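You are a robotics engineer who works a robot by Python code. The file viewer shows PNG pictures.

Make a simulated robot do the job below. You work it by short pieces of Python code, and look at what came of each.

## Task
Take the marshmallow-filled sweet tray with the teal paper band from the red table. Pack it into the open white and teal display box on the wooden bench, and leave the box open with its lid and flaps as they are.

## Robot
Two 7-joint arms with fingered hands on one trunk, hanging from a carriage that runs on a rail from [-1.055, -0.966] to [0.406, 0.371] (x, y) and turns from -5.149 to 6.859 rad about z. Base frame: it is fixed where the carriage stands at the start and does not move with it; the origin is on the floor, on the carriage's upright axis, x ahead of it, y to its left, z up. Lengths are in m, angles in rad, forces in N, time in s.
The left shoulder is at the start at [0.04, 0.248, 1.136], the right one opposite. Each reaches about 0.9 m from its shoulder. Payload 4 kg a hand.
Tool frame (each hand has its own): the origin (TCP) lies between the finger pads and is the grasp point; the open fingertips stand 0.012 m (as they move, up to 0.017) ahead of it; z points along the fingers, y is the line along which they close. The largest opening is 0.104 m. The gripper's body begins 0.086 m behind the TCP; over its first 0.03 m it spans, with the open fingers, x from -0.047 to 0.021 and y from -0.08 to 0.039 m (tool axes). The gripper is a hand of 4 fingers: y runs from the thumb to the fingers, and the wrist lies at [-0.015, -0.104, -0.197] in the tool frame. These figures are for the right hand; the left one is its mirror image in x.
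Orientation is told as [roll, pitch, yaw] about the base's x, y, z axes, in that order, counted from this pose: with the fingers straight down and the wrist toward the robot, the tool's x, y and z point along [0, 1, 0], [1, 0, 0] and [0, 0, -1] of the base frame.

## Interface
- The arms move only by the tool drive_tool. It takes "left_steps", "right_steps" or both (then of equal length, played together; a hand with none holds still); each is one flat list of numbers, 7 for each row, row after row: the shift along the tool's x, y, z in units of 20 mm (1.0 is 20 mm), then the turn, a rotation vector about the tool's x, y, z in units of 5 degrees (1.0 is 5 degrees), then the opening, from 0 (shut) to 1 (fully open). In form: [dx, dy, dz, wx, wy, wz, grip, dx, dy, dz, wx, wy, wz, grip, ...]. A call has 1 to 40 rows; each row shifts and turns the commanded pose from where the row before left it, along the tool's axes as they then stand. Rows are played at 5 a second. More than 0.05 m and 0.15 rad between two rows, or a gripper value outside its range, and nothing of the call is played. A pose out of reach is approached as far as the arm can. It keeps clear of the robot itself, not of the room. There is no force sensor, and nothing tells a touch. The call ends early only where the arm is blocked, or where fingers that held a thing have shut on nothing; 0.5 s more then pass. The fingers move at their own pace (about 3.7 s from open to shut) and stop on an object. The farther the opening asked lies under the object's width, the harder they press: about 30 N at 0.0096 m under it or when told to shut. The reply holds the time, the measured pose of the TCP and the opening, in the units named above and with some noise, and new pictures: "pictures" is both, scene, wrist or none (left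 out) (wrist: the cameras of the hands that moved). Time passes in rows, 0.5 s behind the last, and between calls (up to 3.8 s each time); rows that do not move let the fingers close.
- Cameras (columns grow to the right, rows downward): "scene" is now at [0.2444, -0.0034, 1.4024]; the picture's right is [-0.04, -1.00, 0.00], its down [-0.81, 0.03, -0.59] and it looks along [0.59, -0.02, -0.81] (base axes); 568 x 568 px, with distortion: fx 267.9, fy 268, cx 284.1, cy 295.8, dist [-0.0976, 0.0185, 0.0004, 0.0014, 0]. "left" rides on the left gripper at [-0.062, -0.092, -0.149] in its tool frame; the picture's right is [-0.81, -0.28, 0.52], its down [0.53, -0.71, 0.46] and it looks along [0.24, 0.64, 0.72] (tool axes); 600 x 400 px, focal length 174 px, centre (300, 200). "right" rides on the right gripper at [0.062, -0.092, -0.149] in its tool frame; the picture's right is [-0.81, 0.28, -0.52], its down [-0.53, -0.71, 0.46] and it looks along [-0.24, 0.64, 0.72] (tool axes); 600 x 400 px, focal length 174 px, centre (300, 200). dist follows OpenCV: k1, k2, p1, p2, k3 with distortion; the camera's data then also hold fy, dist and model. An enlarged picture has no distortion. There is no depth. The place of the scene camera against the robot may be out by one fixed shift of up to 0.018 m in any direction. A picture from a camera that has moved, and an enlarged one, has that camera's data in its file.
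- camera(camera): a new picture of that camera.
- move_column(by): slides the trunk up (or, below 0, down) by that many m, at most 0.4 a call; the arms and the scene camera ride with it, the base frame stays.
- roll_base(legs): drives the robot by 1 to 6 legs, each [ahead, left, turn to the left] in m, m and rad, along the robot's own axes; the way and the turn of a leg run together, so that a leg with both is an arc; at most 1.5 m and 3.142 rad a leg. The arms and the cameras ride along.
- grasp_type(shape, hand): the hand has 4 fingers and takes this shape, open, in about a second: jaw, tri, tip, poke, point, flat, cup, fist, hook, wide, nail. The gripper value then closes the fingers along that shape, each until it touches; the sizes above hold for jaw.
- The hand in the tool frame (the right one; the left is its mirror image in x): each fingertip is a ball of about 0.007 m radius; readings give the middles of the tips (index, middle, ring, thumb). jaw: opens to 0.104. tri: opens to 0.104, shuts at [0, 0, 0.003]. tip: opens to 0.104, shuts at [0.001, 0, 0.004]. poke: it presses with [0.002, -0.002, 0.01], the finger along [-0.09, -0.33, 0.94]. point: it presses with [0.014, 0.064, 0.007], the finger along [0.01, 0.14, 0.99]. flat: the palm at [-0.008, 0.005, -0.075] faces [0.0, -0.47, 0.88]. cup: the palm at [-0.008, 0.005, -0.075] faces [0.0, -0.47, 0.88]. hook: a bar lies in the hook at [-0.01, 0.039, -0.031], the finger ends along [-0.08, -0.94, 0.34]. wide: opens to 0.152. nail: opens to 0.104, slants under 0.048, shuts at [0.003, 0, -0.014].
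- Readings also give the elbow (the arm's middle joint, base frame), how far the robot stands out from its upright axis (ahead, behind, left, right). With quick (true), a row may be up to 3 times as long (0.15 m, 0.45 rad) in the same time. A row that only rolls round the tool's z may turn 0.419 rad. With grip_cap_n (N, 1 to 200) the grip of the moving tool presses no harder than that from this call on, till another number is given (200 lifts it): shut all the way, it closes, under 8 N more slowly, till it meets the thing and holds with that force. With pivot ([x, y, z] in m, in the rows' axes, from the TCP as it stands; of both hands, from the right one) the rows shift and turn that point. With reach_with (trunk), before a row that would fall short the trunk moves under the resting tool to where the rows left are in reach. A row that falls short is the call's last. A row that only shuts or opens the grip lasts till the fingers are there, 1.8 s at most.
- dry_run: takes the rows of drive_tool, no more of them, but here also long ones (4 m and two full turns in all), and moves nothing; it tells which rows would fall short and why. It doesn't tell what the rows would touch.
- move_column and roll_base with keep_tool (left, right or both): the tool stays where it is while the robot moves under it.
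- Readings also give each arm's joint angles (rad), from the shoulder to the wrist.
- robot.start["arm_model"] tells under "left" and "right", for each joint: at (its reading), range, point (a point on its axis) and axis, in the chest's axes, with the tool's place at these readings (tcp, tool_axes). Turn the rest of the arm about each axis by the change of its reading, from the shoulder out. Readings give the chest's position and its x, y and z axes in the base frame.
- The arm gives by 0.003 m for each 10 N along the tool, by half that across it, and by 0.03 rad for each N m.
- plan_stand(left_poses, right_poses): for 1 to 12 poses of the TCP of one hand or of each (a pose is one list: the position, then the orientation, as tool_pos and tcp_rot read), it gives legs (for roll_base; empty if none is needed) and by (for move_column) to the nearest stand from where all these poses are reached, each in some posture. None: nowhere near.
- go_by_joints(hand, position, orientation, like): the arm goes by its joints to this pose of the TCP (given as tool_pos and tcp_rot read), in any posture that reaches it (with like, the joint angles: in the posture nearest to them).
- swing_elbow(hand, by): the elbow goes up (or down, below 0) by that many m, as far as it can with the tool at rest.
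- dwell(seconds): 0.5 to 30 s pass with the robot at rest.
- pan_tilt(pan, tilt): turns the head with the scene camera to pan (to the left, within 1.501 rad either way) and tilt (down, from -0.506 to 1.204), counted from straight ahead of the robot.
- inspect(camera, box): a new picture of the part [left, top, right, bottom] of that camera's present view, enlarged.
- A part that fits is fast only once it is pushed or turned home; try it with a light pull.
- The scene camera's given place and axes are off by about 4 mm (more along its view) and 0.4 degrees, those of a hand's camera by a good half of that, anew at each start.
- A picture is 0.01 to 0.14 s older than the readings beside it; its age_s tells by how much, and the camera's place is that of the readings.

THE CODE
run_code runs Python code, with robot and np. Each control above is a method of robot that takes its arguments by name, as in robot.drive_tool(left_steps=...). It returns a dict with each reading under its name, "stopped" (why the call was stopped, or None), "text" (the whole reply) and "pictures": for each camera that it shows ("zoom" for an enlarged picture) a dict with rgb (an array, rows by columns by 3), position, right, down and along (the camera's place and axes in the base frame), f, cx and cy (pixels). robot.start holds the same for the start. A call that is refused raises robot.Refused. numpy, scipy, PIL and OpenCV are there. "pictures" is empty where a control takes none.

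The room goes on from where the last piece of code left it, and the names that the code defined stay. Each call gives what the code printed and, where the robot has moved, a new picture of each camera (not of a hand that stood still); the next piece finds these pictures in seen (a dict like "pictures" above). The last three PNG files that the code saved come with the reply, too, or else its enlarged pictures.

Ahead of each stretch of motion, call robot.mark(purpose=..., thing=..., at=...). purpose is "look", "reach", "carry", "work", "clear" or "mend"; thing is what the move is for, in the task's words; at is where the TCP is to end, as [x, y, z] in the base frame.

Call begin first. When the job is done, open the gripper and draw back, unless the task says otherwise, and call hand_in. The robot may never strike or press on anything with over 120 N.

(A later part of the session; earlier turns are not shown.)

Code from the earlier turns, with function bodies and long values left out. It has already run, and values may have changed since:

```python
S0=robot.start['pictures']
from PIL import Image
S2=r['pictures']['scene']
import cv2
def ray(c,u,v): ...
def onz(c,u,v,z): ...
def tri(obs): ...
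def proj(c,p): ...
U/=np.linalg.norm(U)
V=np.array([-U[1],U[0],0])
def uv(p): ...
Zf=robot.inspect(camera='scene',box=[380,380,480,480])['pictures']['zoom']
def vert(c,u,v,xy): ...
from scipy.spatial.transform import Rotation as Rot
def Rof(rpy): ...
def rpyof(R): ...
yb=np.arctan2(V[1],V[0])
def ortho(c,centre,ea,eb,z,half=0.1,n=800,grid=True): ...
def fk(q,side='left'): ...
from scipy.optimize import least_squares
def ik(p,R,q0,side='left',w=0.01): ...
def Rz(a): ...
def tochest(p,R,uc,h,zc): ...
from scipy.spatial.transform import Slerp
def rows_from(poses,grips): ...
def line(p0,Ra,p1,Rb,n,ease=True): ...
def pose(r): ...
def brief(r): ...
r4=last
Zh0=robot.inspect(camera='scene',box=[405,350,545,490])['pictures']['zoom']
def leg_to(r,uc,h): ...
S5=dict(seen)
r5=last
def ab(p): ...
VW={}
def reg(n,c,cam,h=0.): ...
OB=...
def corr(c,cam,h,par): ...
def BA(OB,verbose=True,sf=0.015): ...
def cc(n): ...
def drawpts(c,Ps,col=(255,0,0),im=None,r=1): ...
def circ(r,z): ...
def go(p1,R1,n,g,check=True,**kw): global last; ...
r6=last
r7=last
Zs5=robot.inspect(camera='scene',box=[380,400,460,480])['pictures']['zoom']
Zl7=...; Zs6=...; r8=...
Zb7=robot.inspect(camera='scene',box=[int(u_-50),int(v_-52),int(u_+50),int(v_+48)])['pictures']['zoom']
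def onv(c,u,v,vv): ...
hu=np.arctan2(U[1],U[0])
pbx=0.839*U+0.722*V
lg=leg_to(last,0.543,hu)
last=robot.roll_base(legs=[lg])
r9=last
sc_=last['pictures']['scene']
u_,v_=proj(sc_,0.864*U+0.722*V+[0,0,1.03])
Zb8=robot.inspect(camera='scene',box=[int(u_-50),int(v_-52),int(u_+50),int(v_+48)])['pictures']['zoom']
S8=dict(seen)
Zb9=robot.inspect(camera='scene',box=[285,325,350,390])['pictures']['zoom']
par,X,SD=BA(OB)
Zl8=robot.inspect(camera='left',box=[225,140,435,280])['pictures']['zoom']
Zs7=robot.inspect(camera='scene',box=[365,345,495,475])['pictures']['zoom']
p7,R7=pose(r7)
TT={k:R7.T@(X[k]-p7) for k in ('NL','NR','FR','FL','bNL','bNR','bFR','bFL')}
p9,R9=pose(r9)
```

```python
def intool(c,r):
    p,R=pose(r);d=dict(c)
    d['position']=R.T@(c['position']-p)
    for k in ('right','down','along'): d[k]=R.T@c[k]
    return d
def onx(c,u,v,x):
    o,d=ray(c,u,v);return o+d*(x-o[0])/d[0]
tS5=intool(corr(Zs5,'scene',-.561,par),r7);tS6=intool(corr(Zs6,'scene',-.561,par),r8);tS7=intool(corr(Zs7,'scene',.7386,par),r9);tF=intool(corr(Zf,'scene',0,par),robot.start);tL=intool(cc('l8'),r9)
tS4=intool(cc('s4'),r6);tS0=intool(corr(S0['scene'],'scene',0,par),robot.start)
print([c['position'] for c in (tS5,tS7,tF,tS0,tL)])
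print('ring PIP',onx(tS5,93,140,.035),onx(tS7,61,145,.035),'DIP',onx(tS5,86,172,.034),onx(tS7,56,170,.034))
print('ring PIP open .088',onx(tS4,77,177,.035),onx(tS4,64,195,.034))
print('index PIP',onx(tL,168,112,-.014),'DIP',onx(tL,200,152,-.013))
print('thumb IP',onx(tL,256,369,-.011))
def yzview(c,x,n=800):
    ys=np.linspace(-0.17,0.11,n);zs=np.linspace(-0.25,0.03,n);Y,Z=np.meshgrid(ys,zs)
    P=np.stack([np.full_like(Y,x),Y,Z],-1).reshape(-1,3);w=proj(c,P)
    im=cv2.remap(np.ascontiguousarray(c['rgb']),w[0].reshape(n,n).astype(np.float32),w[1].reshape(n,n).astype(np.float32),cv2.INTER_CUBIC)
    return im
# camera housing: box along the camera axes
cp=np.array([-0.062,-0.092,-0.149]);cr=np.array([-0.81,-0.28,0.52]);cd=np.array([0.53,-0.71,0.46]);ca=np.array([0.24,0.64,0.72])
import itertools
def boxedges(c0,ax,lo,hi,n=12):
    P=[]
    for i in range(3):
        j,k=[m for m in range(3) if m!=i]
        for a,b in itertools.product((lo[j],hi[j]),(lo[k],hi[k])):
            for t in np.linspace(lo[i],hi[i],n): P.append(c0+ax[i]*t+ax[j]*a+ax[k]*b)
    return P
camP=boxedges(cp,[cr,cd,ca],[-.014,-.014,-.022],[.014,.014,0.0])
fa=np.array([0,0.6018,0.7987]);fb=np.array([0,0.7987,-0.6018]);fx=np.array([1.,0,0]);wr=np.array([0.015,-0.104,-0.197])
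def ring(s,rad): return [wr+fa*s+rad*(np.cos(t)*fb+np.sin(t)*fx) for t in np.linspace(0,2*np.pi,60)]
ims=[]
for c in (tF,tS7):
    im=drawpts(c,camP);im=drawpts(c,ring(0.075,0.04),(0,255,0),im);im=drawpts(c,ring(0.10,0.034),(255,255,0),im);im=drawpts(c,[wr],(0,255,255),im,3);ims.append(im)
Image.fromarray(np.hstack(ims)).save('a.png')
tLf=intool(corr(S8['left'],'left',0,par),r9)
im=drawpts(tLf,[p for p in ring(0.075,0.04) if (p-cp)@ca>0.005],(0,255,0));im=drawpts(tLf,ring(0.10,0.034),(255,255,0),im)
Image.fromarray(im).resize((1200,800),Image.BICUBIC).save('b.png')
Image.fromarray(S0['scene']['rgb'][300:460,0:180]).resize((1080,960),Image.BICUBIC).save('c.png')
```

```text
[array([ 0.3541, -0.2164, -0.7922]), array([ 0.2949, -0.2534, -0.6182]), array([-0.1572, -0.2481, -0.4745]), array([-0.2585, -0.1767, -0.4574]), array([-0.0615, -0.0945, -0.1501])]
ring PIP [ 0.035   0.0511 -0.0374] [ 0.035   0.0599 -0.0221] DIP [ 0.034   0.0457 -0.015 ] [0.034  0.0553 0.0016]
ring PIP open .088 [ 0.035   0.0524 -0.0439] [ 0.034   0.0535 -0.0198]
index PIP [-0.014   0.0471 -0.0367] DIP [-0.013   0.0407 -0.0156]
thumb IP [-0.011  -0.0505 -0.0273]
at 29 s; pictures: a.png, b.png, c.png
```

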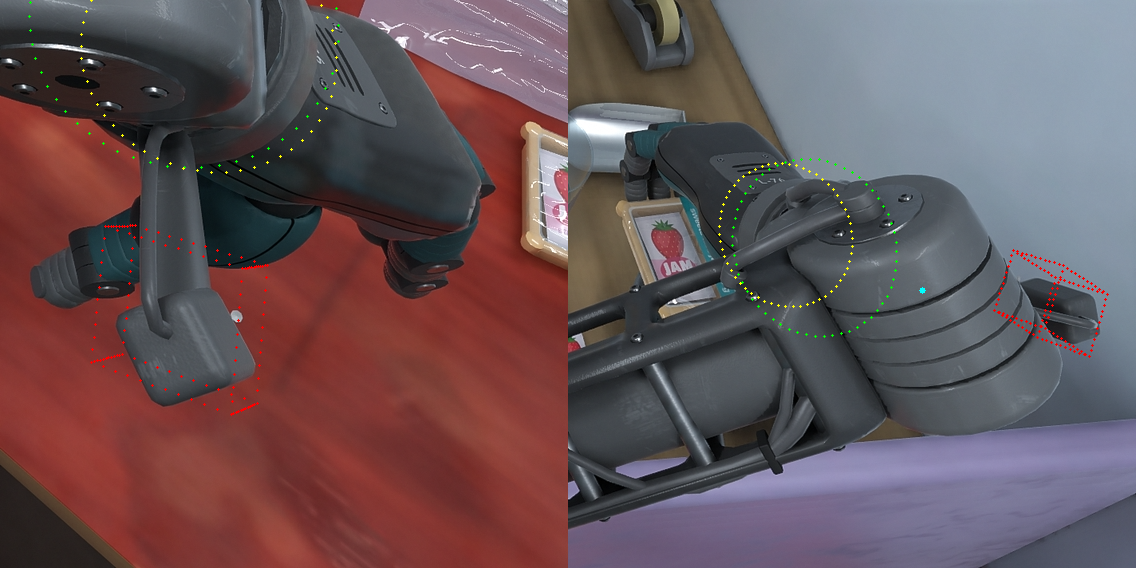

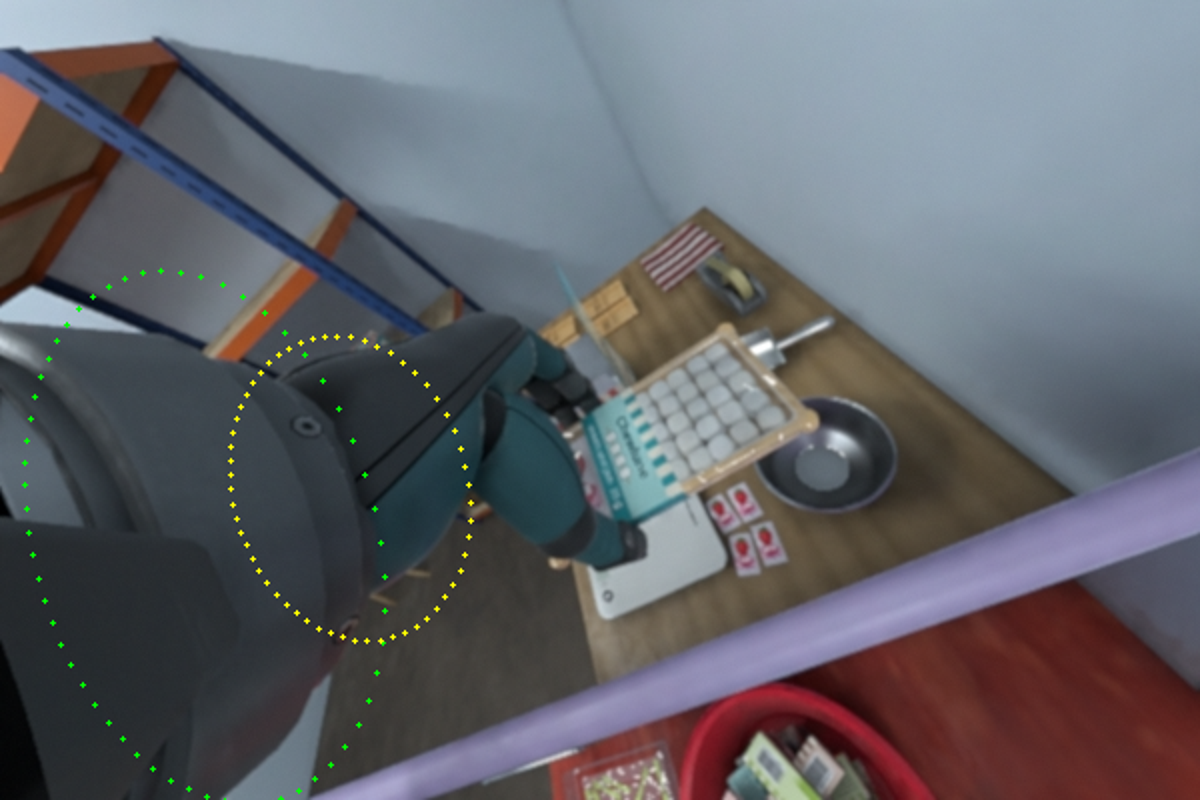

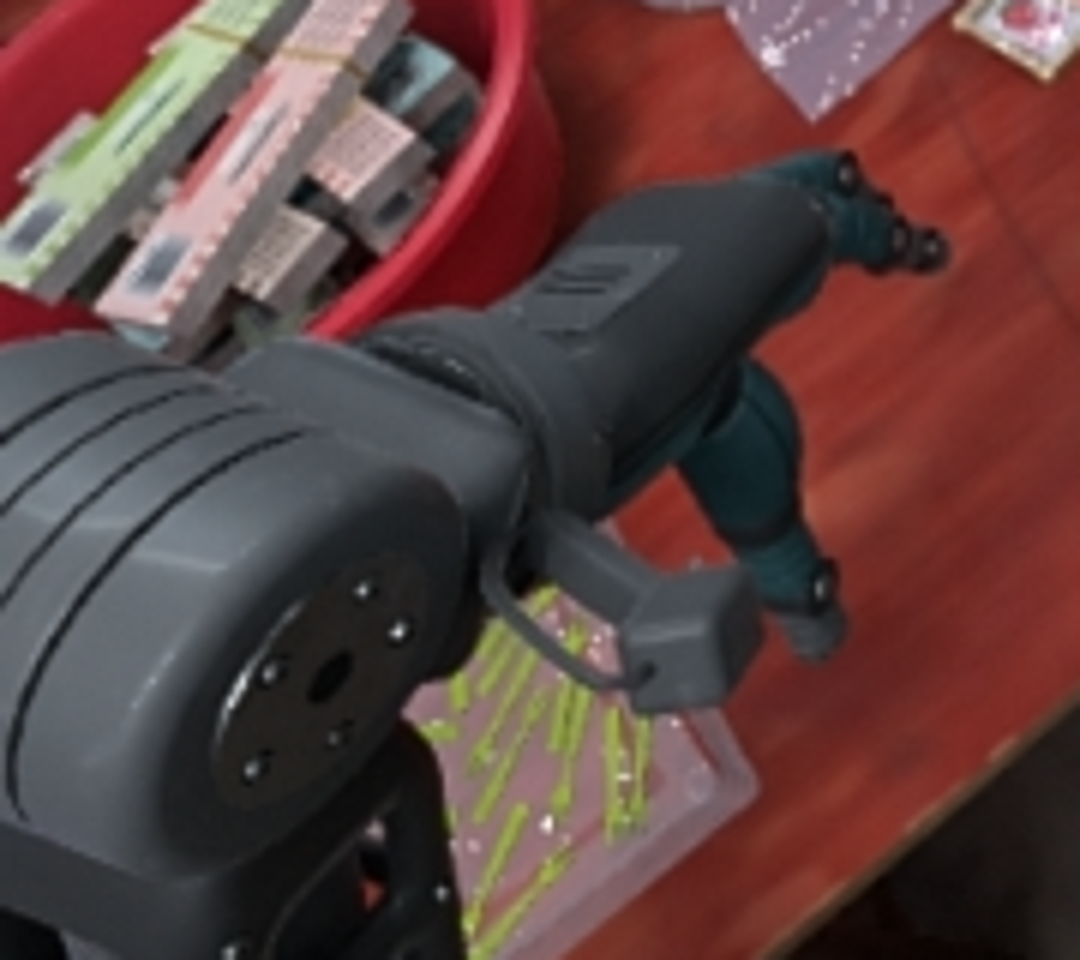

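```python
NP=27
def corr(c,cam,h,par):
    i={'scene':0,'left':1,'right':2}[cam];w=par[6*i:6*i+3];t=par[6*i+3:6*i+6]
    M=np.array([c['right'],c['down'],c['along']]).T
    M2=M@Rot.from_rotvec(w).as_matrix();d=dict(c)
    d['right'],d['down'],d['along']=M2.T;d['position']=c['position']+M@t
    d['f']=c['f']*(1+par[21+i])
    if 'fy' in c: d['fy']=c['fy']*(1+par[21+i])
    if cam=='scene': d['position']=d['position']+Rz(h)@par[18:21]+par[24:27]
    return d
reg('s5',Zs5,'scene',-.561);reg('s6',Zs6,'scene',-.561);reg('s7',Zs7,'scene',.7386);reg('f',Zf,'scene',0);reg('h0',Zh0,'scene',0);reg('l7',Zl7,'left')
RD={'s3':r5,'s4':r6,'s5':r7,'s6':r8,'s7':r9,'f':robot.start,'h0':r4,'l5':r6,'l7':r8,'l8':r9}
# tool-fixed points
OT={'tNL':[('s5',84,221),('s6',139,159),('s7',54,208)],
'tNR':[('l7',155,331),],
'rPIP':[('s5',93,140),('s6',145,93),('s7',61,145)],
'rPIPo':[('s4',77,177),('s3',181,104),('h0',47,158)],
'scrA':[('s3',325,141),('s4',208,235),('s5',232,196),('s6',249,106),('s7',153,158),('h0',153,186)],
'scrB':[('s3',390,135),('s4',265,228),('s5',292,190),('s6',299,102),('s7',195,156),('h0',198,179)],
'scrC':[('s3',376,183),('s4',254,281),('s5',279,247),('s6',289,143),('s7',184,189),('h0',191,214)],
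}
OT.pop('tNR')
OT['tNL'].append(('l8',None,None));OT['tNL'].pop()
KN=[('l5',r6['left_fingertips'][0],200,94,4),('l5',r6['left_fingertips'][1],170,113,4),('s4',r6['left_fingertips'][2],76,216,3),('s4',r6['left_fingertips'][1],105,218,3),('s3',r5['left_fingertips'][2],176,145,3),('s3',r5['left_fingertips'][1],205,148,3),('h0',r4['left_fingertips'][2],42,187,3),('h0',r4['left_fingertips'][1],64,189,3)]
def BA(OB,verbose=True,sf=0.01,sr=0.01,sb=0.01):
    keys=list(OB);X0=[tri([(VW[n][0],u,v) for n,u,v in OB[k]])[0] for k in keys]
    tk=list(OT);X0+=[np.array([0.02,0.02,-0.05]) for k in tk]
    sig=np.r_[[0.007]*3,0.004,0.004,0.008,[0.0045]*3,0.0025,0.0025,0.005,[0.0045]*3,0.0025,0.0025,0.005,[sr]*3,[sf]*3,[sb]*3]
    PS={n:pose(RD[n]) for n in RD}
    def f(x):
        par=x[:NP];cs={n:corr(*VW[n],par) for n in VW};res=[par/sig];Y=x[NP:].reshape(-1,3)
        for j,k in enumerate(keys):
            for n,u,v in OB[k]: res.append((proj(cs[n],Y[j])-[u,v])/1.5)
        for j,k in enumerate(tk):
            for n,u,v in OT[k]: res.append((proj(cs[n],PS[n][0]+PS[n][1]@Y[len(keys)+j])-[u,v])/2)
        for n,t,u,v,s_ in KN: res.append((proj(cs[n],PS[n][0]+PS[n][1]@np.array(t))-[u,v])/s_)
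        return np.concatenate(res)
    s=least_squares(f,np.r_[np.zeros(NP),np.concatenate(X0)],x_scale=0.01)
    cov=np.linalg.inv(s.jac.T@s.jac);sd=np.sqrt(np.diag(cov))
    if verbose: print('cost',s.cost,'rms',np.sqrt(np.mean(s.fun[NP:]**2))*1.5,'\npar',s.x[:NP].reshape(-1,3))
    ks=keys+tk
    return s.x[:NP],{k:s.x[NP+3*j:NP+3+3*j] for j,k in enumerate(ks)},{k:sd[NP+3*j:NP+3+3*j] for j,k in enumerate(ks)}
OB.pop('lidR')
BA(OB,sr=1e-4);BA(OB,sb=1e-4)
par,X,SD=BA(OB)
for k in X:
    if k in OT: print(k,X[k],SD[k])
    elif X[k][1]>0.6: print(k,uv(X[k]),SD[k])
TT={k:R7.T@(X[k]-p7) for k in ('NL','NR','FR','FL','bNL','bNR','bFR','bFL')};print(TT)
```

```text
cost 135.80575839192383 rms 1.2713244483493362 
par [[-0.0022 -0.0065  0.0048]
 [ 0.0016  0.0016  0.0016]
 [ 0.0011 -0.0031 -0.0039]
 [-0.0014  0.0006  0.0007]
 [ 0.0017  0.0088 -0.0083]
 [-0.0032  0.0019 -0.013 ]
 [-0.     -0.     -0.    ]
 [-0.0018 -0.011   0.0163]
 [ 0.0001  0.0074 -0.0043]]
cost 299.4342290802438 rms 1.8986813935586804 
par [[-0.0019 -0.0121  0.0015]
 [ 0.0033  0.0013 -0.0008]
 [ 0.0032 -0.0044 -0.0041]
 [-0.0002  0.0013  0.0001]
 [ 0.002   0.0098 -0.0092]
 [-0.0018  0.0023 -0.0121]
 [-0.0014  0.0014 -0.0019]
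 [ 0.0016 -0.0153  0.0139]
 [ 0.0001  0.0004 -0.    ]]
cost 134.90287081141537 rms 1.2673844977928945 
par [[-0.0018 -0.0061  0.0049]
 [ 0.0018  0.0008  0.0005]
 [ 0.0013 -0.0034 -0.0039]
 [-0.0012  0.0006  0.0006]
 [ 0.0017  0.0089 -0.0082]
 [-0.0029  0.0021 -0.013 ]
 [-0.0008 -0.0001 -0.0025]
 [-0.0021 -0.0118  0.0161]
 [ 0.0001  0.0074 -0.0025]]
FLt [0.7984 0.7895 1.0251] [0.0011 0.0018 0.002 ]
FRt [0.7974 0.6435 1.0266] [0.0009 0.0015 0.0019]
BRt [0.9575 0.644  1.0255] [0.001  0.0017 0.0021]
FLb [0.7969 0.7881 0.8958] [0.0017 0.0067 0.0043]
FRb [0.7978 0.6452 0.8954] [0.0011 0.0019 0.0025]
BRb [0.9609 0.6472 0.8939] [0.001  0.0021 0.0027]
flapRf [0.8181 0.6436 1.066 ] [0.0009 0.0015 0.0019]
flapRb [0.9501 0.6439 1.0657] [0.001  0.0016 0.002 ]
flapLf [0.8185 0.7897 1.0403] [0.0011 0.0018 0.002 ]
flapLb [0.9501 0.789  1.0397] [0.0011 0.002  0.0021]
lidTL [0.9831 0.7826 1.2021] [0.0011 0.0018 0.0019]
tNL [0.0354 0.0363 0.0118] [0.0035 0.0032 0.0085]
rPIP [ 0.0348  0.0562 -0.0289] [0.0033 0.0032 0.0075]
rPIPo [ 0.0355  0.0577 -0.0359] [0.0054 0.0043 0.0103]
scrA [ 0.0255  0.0015 -0.113 ] [0.0023 0.0016 0.0041]
scrB [ 0.0068 -0.0028 -0.1246] [0.0023 0.0015 0.0039]
scrC [ 0.0189 -0.0198 -0.1197] [0.0023 0.0014 0.004 ]
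{'NL': array([ 0.0417,  0.0312, -0.0036]), 'NR': array([ 0.0405, -0.0322, -0.0034]), 'FR': array([-0.091 , -0.032 , -0.0033]), 'FL': array([-0.0894,  0.0317, -0.0045]), 'bNL': array([ 0.0036,  0.0339, -0.0052]), 'bNR': array([ 0.0037, -0.0347, -0.005 ]), 'bFR': array([-0.0319, -0.0341, -0.005 ]), 'bFL': array([-0.0316,  0.0334, -0.0054])}
at 29 s; pictures: none, as the robot has not moved
```

```python
def W(u,v,z): return u*U+v*V+np.array([0,0,z])
Rb=Rof([0,0.38,yb]);uT,vT=0.854,0.7045
robot.mark(purpose='carry',thing='sweet tray with the teal paper band',at=[float(x) for x in W(uT,vT,0.924)])
p0,Ra=pose(last);n=16
s=np.linspace(0,1,n+1);s=0.35*s+0.65*(3*s*s-2*s**3)
c1=W(0.86,0.55,1.30);p1=W(uT,vT,1.225);sl=Slerp([0,1],Rot.from_matrix([Ra,Rb]))
ps=[((1-t)**2*p0+2*t*(1-t)*c1+t*t*p1,sl(min(t,1)).as_matrix()) for t in s]
for p,_ in ps[8:]: print(uv(p))
rows=rows_from(ps,[0]*n)
d=robot.dry_run(left_steps=rows);print(d['text'])
if 'every row is in reach' in d['text']:
    last=robot.drive_tool(left_steps=rows);brief(last);r10=last
    Zl9=robot.inspect(camera='left',box=[220,160,490,340])['pictures']['zoom']
    Zs8=robot.inspect(camera='scene',box=[260,270,380,390])['pictures']['zoom']
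```

```text
[0.8933 0.5391 1.281 ]
[0.8822 0.5679 1.2743]
[0.8732 0.5954 1.2669]
[0.8661 0.6212 1.2589]
[0.861  0.6445 1.2506]
[0.8576 0.665  1.2426]
[0.8555 0.6821 1.2354]
[0.8545 0.6954 1.2293]
[0.854  0.7045 1.225 ]
every row is in reach
left fingertips at the last pose, as now bent (base frame): [[0.136, 1.126, 1.208], [0.123, 1.115, 1.208], [0.11, 1.105, 1.212], [0.181, 1.068, 1.238]]
stopped None
time_s 32.6
left_tool_pos [0.1546, 1.098, 1.2263]
left_tcp_rot [0.0, 0.375, 2.313]
left_grip_width 0.0639
left_fingertips [[-0.0052, 0.0386, 0.0044], [0.0106, 0.0398, 0.0039], [0.0272, 0.0388, 0.0002], [-0.0003, -0.0407, 0.003]]
left_joint angles [0.161, 0.407, 0.942, 1.504, -0.049, -1.702, 0.574]
left_elbow [0.2083, 0.7323, 1.3558]
robot x, y, heading [0.4006, 0.3654, 0.737]
chest position [0.3994, 0.3664, 1.6367]
right_tool_pos [0.9606, 0.6135, 1.4371]
elbow uv [0.648  0.3996 1.3558] tcp uv [0.8553 0.7056 1.2263]
at 33 s; pictures: scene, left, 068_zoom.png, 069_zoom.png
```

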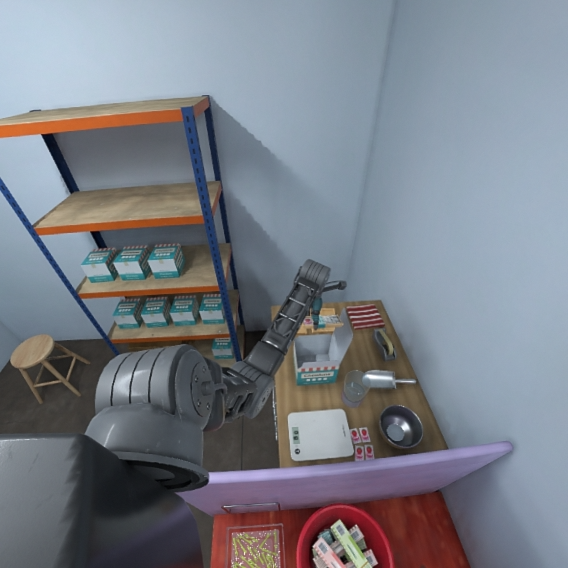

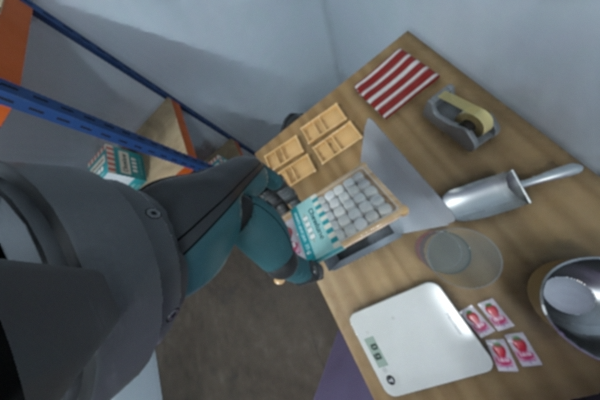

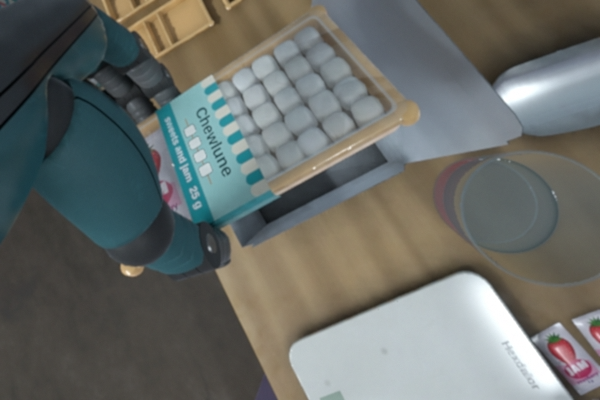

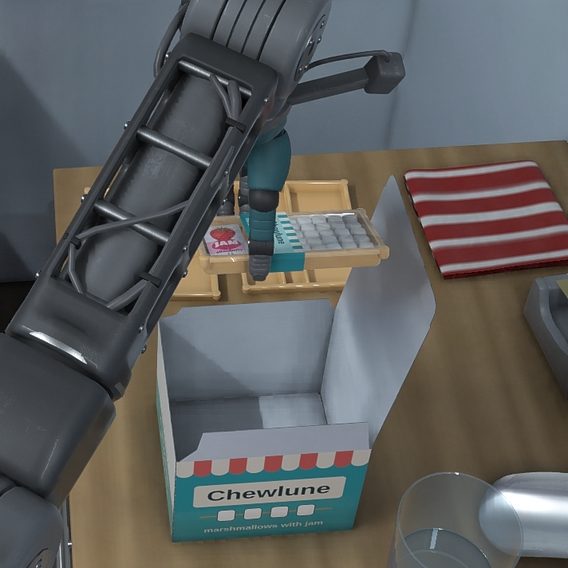

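```python
reg('l9',Zl9,'left');reg('s8',Zs8,'scene',.7386);RD['l9']=r10;RD['s8']=r10
pp,RR=pose(r10)
for k in ('NL','NR','FR','FL'): print(k,proj(cc('s8'),pp+RR@TT[k]),proj(cc('l9'),pp+RR@TT[k]),uv(pp+RR@TT[k]))
for k in ('flapRf','flapRb','FRt','BRt'): print(k,proj(cc('l9'),X[k]),proj(cc('s8'),X[k]))
print('thumb',proj(cc('s8'),pp+RR@np.array(r10['left_fingertips'][3])))
err=np.linalg.norm(proj(cc('s8'),pp+RR@TT['FR'])-[384,251]),np.linalg.norm(proj(cc('l9'),X['flapRb'])-[404,168]);print(err)
if max(err)<8:
    last=robot.move_column(by=-0.11);brief(last);r11=last
    Zl10=robot.inspect(camera='left',box=[220,140,490,320])['pictures']['zoom']
    Zs9=robot.inspect(camera='scene',box=[275,280,365,370])['pictures']['zoom']
```

```text
NL [190.226  216.2308] [105.1239 146.2362] [0.8136 0.736  1.2182]
NR [202.7119 255.197 ] [128.9858 262.2876] [0.8149 0.6769 1.2413]
FR [384.6754 244.278 ] [417.7861 106.4509] [0.9463 0.6772 1.2411]
FL [360.413  204.9034] [320.6968   4.4077] [0.9447 0.7369 1.2189]
flapRf [254.0258 247.0101] [202.7848 432.8169]
flapRb [407.0622 170.4073] [367.742  421.7803]
FRt [243.5294 247.5752] [175.4659 461.8227]
BRt [407.5831 164.5   ] [370.1587 448.8823]
thumb [261.4816 265.3801]
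(np.float64(6.75582886150112), np.float64(3.8951225679414803))
stopped None
time_s 34.5
left_tool_pos [0.1547, 1.0967, 1.1165]
left_tcp_rot [0.001, 0.373, 2.311]
left_grip_width 0.0639
left_fingertips [[-0.0052, 0.0386, 0.0044], [0.0106, 0.0398, 0.0039], [0.0272, 0.0388, 0.0002], [-0.0003, -0.0407, 0.003]]
left_joint angles [0.159, 0.407, 0.942, 1.504, -0.049, -1.702, 0.576]
left_elbow [0.2083, 0.7284, 1.2482]
robot x, y, heading [0.4006, 0.3654, 0.737]
chest position [0.3996, 0.3663, 1.5263]
right_tool_pos [0.9605, 0.6128, 1.3275]
elbow uv [0.6454 0.3967 1.2482] tcp uv [0.8545 0.7046 1.1165]
at 34 s; pictures: scene, right, left, 072_zoom.png, 073_zoom.png
```

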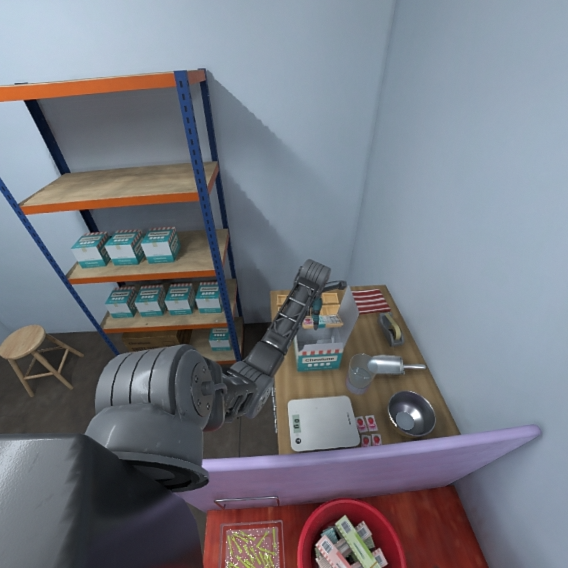

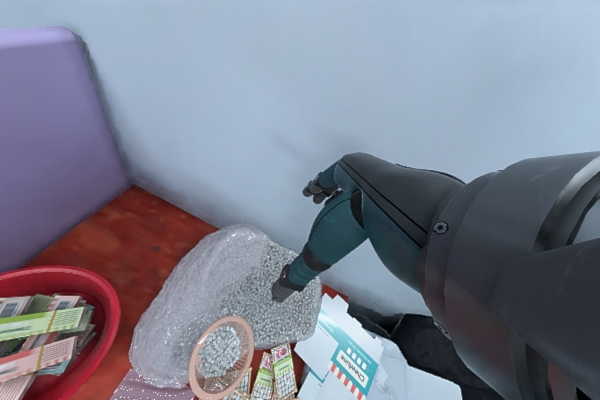

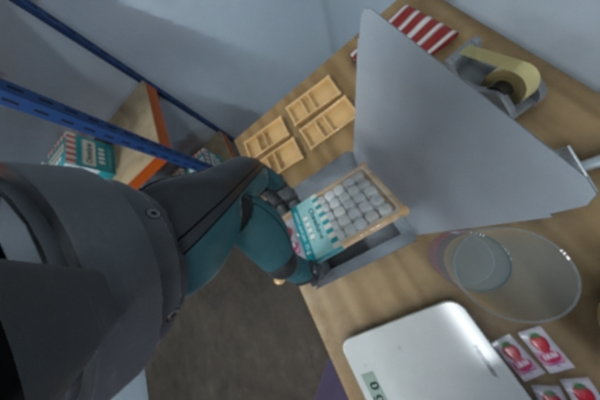

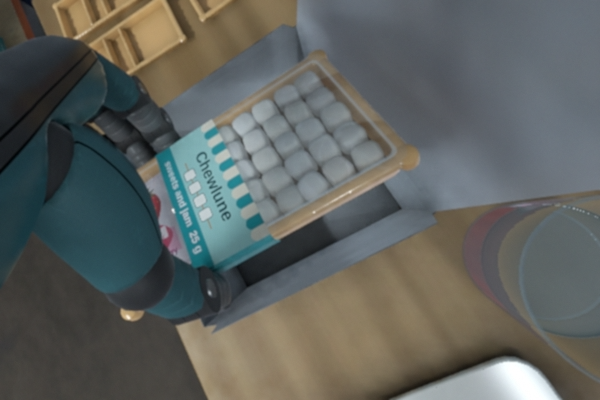

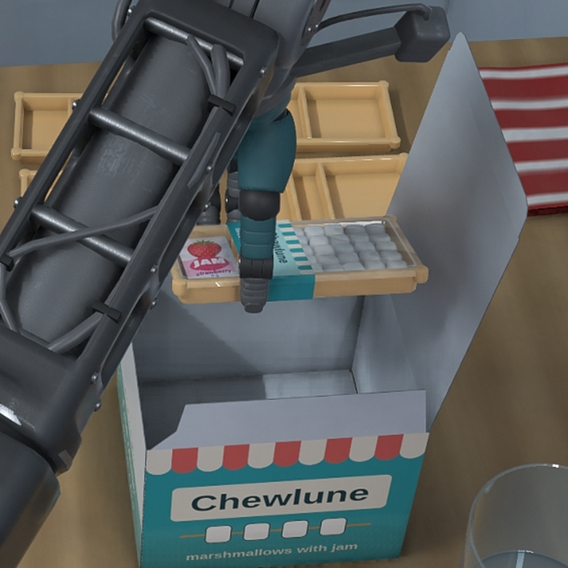

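```python
reg('l10',Zl10,'left');reg('s9',Zs9,'scene',.7386);RD['l10']=r11;RD['s9']=r11
def crops(c,pl,half=25,k=6):
    out=[]
    im=cv2.copyMakeBorder(np.ascontiguousarray(c['rgb']),60,60,60,60,cv2.BORDER_CONSTANT)
    for u,v in pl:
        a=im[60+v-half:60+v+half+1,60+u-half:60+u+half+1].astype(np.float32)
        a=np.clip((a-a.min())/(a.max()-a.min())*255,0,255).astype(np.uint8)
        a=cv2.resize(a,None,fx=k,fy=k,interpolation=cv2.INTER_CUBIC);m=half*k+k//2
        cv2.circle(a,(m,m),2,(255,0,0),-1);out.append(a)
    return np.hstack(out)
A=crops(Zl10,[(213,331),(437,223),(283,25),(409,157)]);B=crops(Zs9,[(185,404),(424,390),(421,271),(178,284)]);D=crops(Zl9,[(250,244),(404,168),(409,113),(132,269)])
Image.fromarray(np.vstack([A,B,D])).save('a.png')
OB['flapRf']+=[('l9',250,244),('l10',213,331),('s9',185,404),('s8',202,433)]
OB['flapRb']+=[('l9',404,168),('l10',437,223),('s9',424,390),('s8',368,422)]
OB['flapLb']+=[('l10',283,25)]
OB['FRt']+=[('s9',146,451)];OB['BRt']+=[('s9',429,432)];OB['BRb']+=[('s9',401,556)];OB['lidTL']+=[('s9',460,32)]
OT['tFR']=[('s9',421,271),('s8',384,249),('l10',409,157),('l9',409,113),('l8',512,201)]
OT['tNR']=[('s9',178,284),('s8',203,260),('l10',132,311),('l9',132,267)]
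OT['tFL']=[('s9',392,219),('s8',360,211),('l10',318,58),('l8',394,73)]
import copy
def BA2(sf=0.01):
    keys=list(OB);X0=[X[k] for k in keys]
    tk=list(OT);X0+=[X.get(k,TT.get(k[1:])) for k in tk];ks=keys+tk
    sig=np.r_[[0.007]*3,0.004,0.004,0.008,[0.0045]*3,0.0025,0.0025,0.005,[0.0045]*3,0.0025,0.0025,0.005,[0.001]*3,[sf]*3,[0.01]*3]
    PS={n:pose(RD[n]) for n in RD}
    def f(x):
        par=x[:NP];cs={n:corr(*VW[n],par) for n in VW};res=[par/sig];Y=x[NP:].reshape(-1,3);D=dict(zip(ks,Y))
        for k in keys:
            for n,u,v in OB[k]: res.append((proj(cs[n],D[k])-[u,v])/1.5)
        for k in tk:
            for n,u,v in OT[k]: res.append((proj(cs[n],PS[n][0]+PS[n][1]@D[k])-[u,v])/2)
        for n,t,u,v,s_ in KN: res.append((proj(cs[n],PS[n][0]+PS[n][1]@np.array(t))-[u,v])/s_)
        for k in ('NL','NR','FR','FL'): res.append((R7.T@(D[k]-p7)-D['t'+k])/0.002)
        for a,b in itertools.combinations(('NL','NR','FR','FL'),2): res.append([(np.linalg.norm(D[a]-D[b])-np.linalg.norm(D['t'+a]-D['t'+b]))/0.0005])
        return np.concatenate(res)
    s=least_squares(f,np.r_[par,np.concatenate(X0)],x_scale=0.01)
    print('cost',s.cost,'\npar',s.x[:NP].reshape(-1,3))
    return s.x[:NP],dict(zip(ks,s.x[NP:].reshape(-1,3)))
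par,X=BA2()
pp,RR=pose(r11)
for k in X:
    if k in OT: print(k,X[k],uv(pp+RR@X[k]))
    elif X[k][1]>0.6: print(k,uv(X[k]))
print('floor',uv(onv(cc('s9'),350,370,uv(X['FLt'])[1]-0.001)),uv(onv(cc('b8'),380,314,uv(X['FLt'])[1]-0.001)), 'tray top was',X['bNR'])
```

```text
cost 163.55505694379096 
par [[-0.0023 -0.0068  0.0043]
 [ 0.0017  0.001   0.0005]
 [ 0.0004 -0.0047 -0.0034]
 [-0.0001  0.0003  0.0006]
 [ 0.0018  0.0085 -0.0085]
 [-0.0033  0.0023 -0.0121]
 [-0.0004 -0.0005 -0.    ]
 [-0.0002 -0.0096  0.0173]
 [-0.0004  0.0072 -0.0043]]
FLt [0.7974 0.7901 1.0241]
FRt [0.7965 0.6438 1.0257]
BRt [0.957  0.645  1.0242]
FLb [0.7959 0.7887 0.8947]
FRb [0.797  0.6459 0.8943]
BRb [0.9595 0.647  0.8932]
flapRf [0.8176 0.6451 1.0643]
flapRb [0.949  0.6449 1.0643]
flapLf [0.8175 0.7903 1.0393]
flapLb [0.9485 0.7892 1.039 ]
lidTL [0.9818 0.7832 1.2011]
tNL [ 0.042   0.0309 -0.0022] [0.8126 0.7342 1.1073]
rPIP [ 0.0359  0.0555 -0.0302] [0.8187 0.7673 1.1244]
rPIPo [ 0.0361  0.0574 -0.0359] [0.8185 0.7712 1.129 ]
scrA [ 0.0264  0.0009 -0.1137] [0.8283 0.7469 1.2221]
scrB [ 0.0078 -0.0033 -0.1253] [0.8469 0.7472 1.2344]
scrC [ 0.0198 -0.0203 -0.1204] [0.8349 0.7296 1.236 ]
tFR [-0.0904 -0.0308 -0.0001] [0.9449 0.6759 1.1278]
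tNR [ 0.0402 -0.0327 -0.0003] [0.8143 0.6743 1.1287]
tFL [-0.0894  0.033  -0.0003] [0.944  0.7353 1.1047]
floor [0.9558 0.7891 0.8947] [0.9577 0.7891 0.8936] tray top was [0.7521 0.1114 0.7513]
at 34 s; pictures: a.png
```

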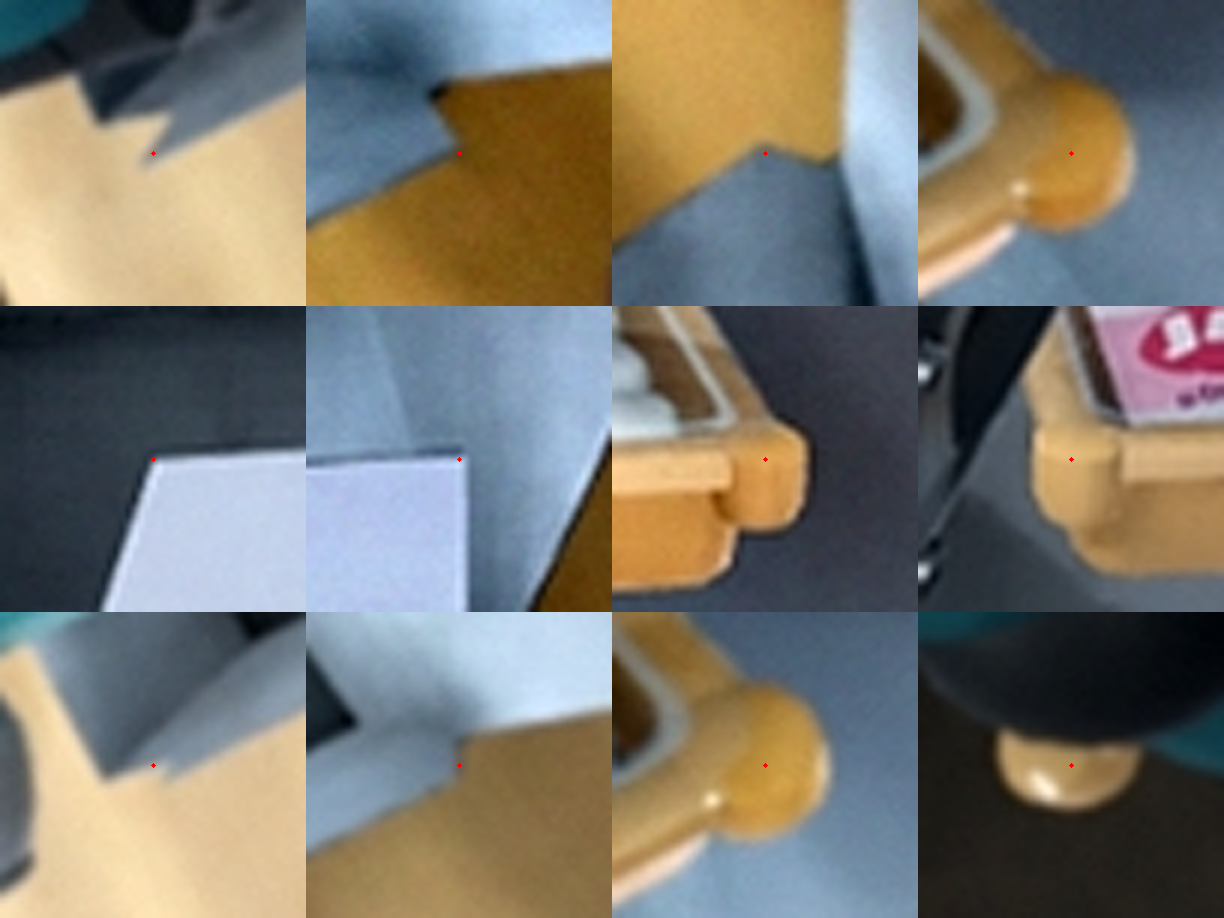

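```python
uT,vT=0.8535,0.7045
go(W(uT,vT,0.943),Rof([0,0.375,yb]),14,0);r12=last
Zl11=robot.inspect(camera='left',box=[180,100,510,320])['pictures']['zoom']
Zs10=robot.inspect(camera='scene',box=[275,285,365,375])['pictures']['zoom']
reg('l11',Zl11,'left');reg('s10',Zs10,'scene',.7386);RD['l11']=r12;RD['s10']=r12
BK=[k for k in OB if X[k][1]>0.6]
Image.fromarray(drawpts(cc('s10'),[X[k] for k in BK],r=2)).save('a.png')
Image.fromarray(Zl11['rgb']).save('b.png')
```

```text
stopped None
time_s 37.8
left_tool_pos [0.1539, 1.0961, 0.9431]
left_tcp_rot [-0.007, 0.377, 2.309]
left_grip_width 0.0639
left_fingertips [[-0.0053, 0.0378, 0.0039], [0.0106, 0.0398, 0.0039], [0.0272, 0.0382, 0.0006], [-0.0003, -0.0407, 0.003]]
left_joint angles [0.164, 0.375, 0.929, 1.04, -0.065, -1.215, 0.621]
left_elbow [0.2147, 0.7279, 1.2402]
robot x, y, heading [0.4006, 0.3654, 0.737]
chest position [0.3996, 0.3662, 1.5262]
right_tool_pos [0.9606, 0.6127, 1.327]
elbow uv [0.6498 0.392  1.2402] tcp uv [0.8535 0.7047 0.9431]
at 38 s; pictures: scene, left, a.png, b.png
```

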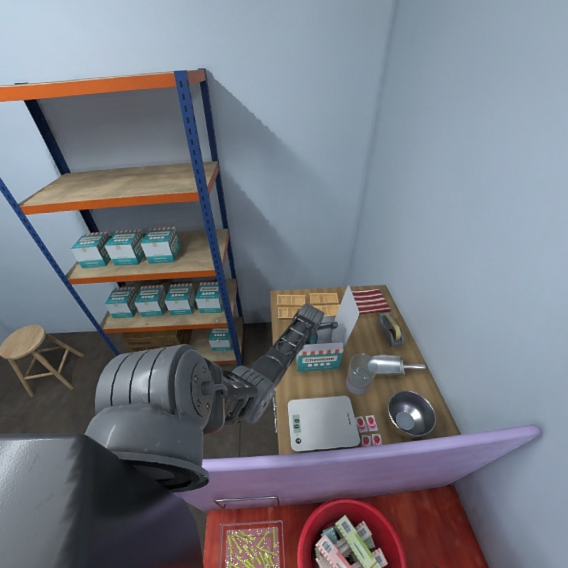

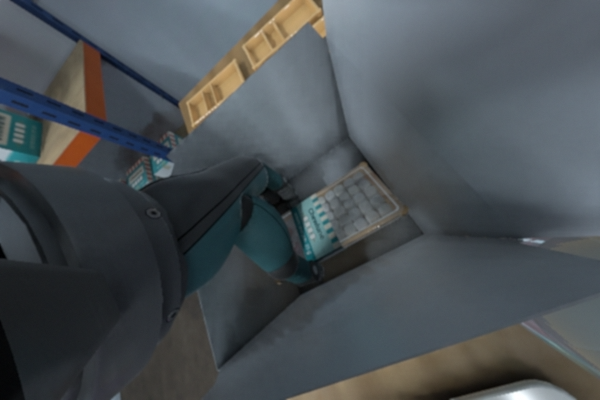

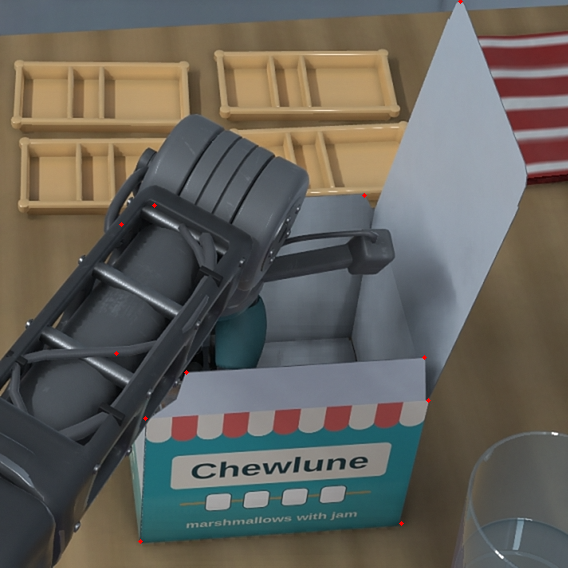

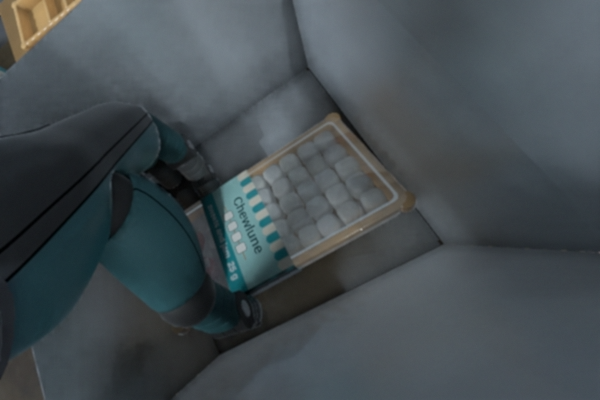

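```python
S9=dict(seen)
for z_ in (0.892,0.896,0.90): print(z_,[uv(onz(cc('l11'),*p_,z_)) for p_ in [(308,68),(442,243),(220,352)]])
p_,e_=tri([(cc('l11'),308,68),(cc('s9'),350,370),(cc('s10'),351,338)]);print(uv(p_),e_)
q=np.array(last['left_joint angles']);P=fk(q)[2];Mc=np.array(last['chest axes']).T;cp_=np.array(last['chest position'])
Pw=[Mc@p+cp_ for p in P];print([uv(p) for p in Pw[3:]])
def dseg(p,a,b): t=np.clip((p-a)@(b-a)/((b-a)@(b-a)),0,1);return np.linalg.norm(p-a-t*(b-a))
print('flap to forearm axis',min(dseg(X['flapRf']+t*(X['flapRb']-X['flapRf'])+[0,0,0.021],Pw[4],Pw[5]) for t in np.linspace(0,1,20)))
pp,RR=pose(last)
print('flap edge in tool, at the end',RR.T@(W(0.84,0.645,1.0643)-pp+[0,0,0.021]))
im=S9['left']['rgb'].astype(np.float32);im=(255*(im/255)**0.6).astype(np.uint8)
Image.fromarray(im).resize((1200,800),Image.BICUBIC).save('a.png')
```

```text
0.892 [array([0.9556, 0.7908, 0.892 ]), array([0.9562, 0.6458, 0.892 ]), array([0.7963, 0.6454, 0.892 ])]
0.896 [array([0.9548, 0.7886, 0.896 ]), array([0.9554, 0.6462, 0.896 ]), array([0.7984, 0.6459, 0.896 ])]
0.9 [array([0.954 , 0.7865, 0.9   ]), array([0.9546, 0.6467, 0.9   ]), array([0.8005, 0.6464, 0.9   ])]
[0.9557 0.7886 0.8956] [0.0009, 0.0002, 0.0009]
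[array([0.6488, 0.3901, 1.2402]), array([0.7058, 0.4813, 1.1951]), array([0.8365, 0.679 , 1.1638]), array([0.8368, 0.6935, 1.1107])]
flap to forearm axis 0.0829109722844806
flap edge in tool, at the end [ 0.0126 -0.1079 -0.1103]
at 38 s; pictures: a.png
```

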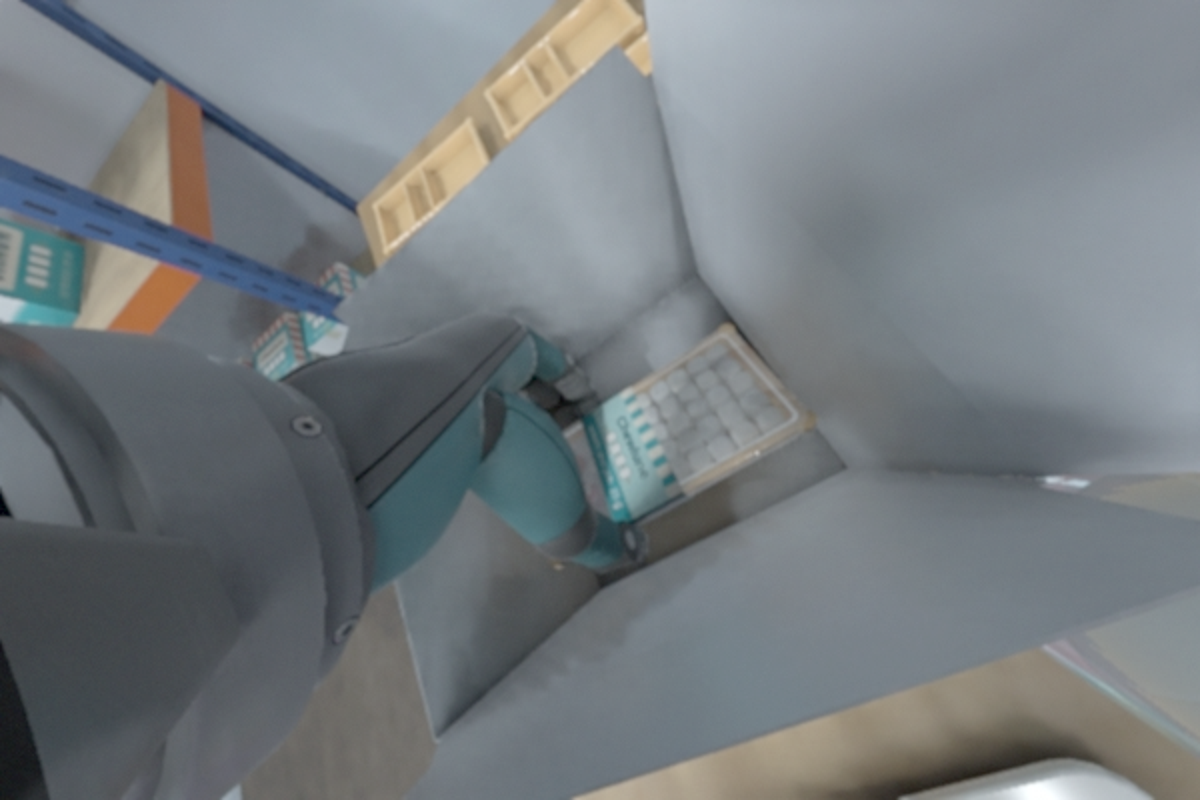

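```python
p0,Ra=pose(last)
ps=line(p0,Ra,W(uT,vT,0.9218),Rof([-0.003,0.36,yb]),5)
last=robot.drive_tool(left_steps=rows_from(ps,[0]*5));brief(last)
if last['stopped'] is None and abs(last['left_tool_pos'][2]-0.9218)<0.004:
    robot.mark(purpose='clear',thing='sweet tray with the teal paper band',at=[float(x) for x in W(0.82,0.70,1.20)])
    last=robot.drive_tool(left_steps=[0,0,0,0,0,0,0.655, 0,0,0,0,0,0,0.69, 0,0,0,0,0,0,0.725]);brief(last)
r13=last
Zl12=robot.inspect(camera='left',box=[210,130,450,290])['pictures']['zoom']
Zs11=robot.inspect(camera='scene',box=[275,285,365,375])['pictures']['zoom']
reg('l12',Zl12,'left');reg('s11',Zs11,'scene',.7386)
Image.fromarray(drawpts(cc('s11'),[X[k] for k in BK],r=2)).save('a.png')
Image.fromarray((255*(Zl12['rgb']/255)**0.6).astype(np.uint8)).resize((1200,800),Image.BICUBIC).save('b.png')
```

```text
stopped None
time_s 39.1
left_tool_pos [0.1554, 1.0948, 0.9219]
left_tcp_rot [0.004, 0.36, 2.312]
left_grip_width 0.0636
left_fingertips [[-0.0053, 0.0378, 0.0039], [0.0106, 0.0398, 0.0039], [0.0272, 0.0382, 0.0006], [-0.0003, -0.0407, 0.003]]
left_joint angles [0.178, 0.384, 0.913, 0.956, -0.089, -1.14, 0.644]
left_elbow [0.2178, 0.7306, 1.2447]
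robot x, y, heading [0.4006, 0.3654, 0.737]
chest position [0.3996, 0.3663, 1.5263]
right_tool_pos [0.9606, 0.6128, 1.3271]
elbow uv [0.6539 0.3919 1.2447] tcp uv [0.8537 0.7027 0.9219]
stopped None
time_s 40.7
left_tool_pos [0.1537, 1.0962, 0.9236]
left_tcp_rot [0.001, 0.355, 2.312]
left_grip_width 0.0755
left_fingertips [[-0.0059, 0.0448, 0.0037], [0.0109, 0.0471, 0.0035], [0.028, 0.0449, 0.0], [-0.0004, -0.0458, 0.0032]]
left_joint angles [0.176, 0.38, 0.913, 0.967, -0.091, -1.14, 0.648]
left_elbow [0.217, 0.7306, 1.2429]
robot x, y, heading [0.4006, 0.3654, 0.737]
chest position [0.3995, 0.3665, 1.5263]
right_tool_pos [0.9605, 0.613, 1.327]
elbow uv [0.6533 0.3925 1.2429] tcp uv [0.8534 0.7049 0.9236]
at 41 s; pictures: scene, left, a.png, b.png
```

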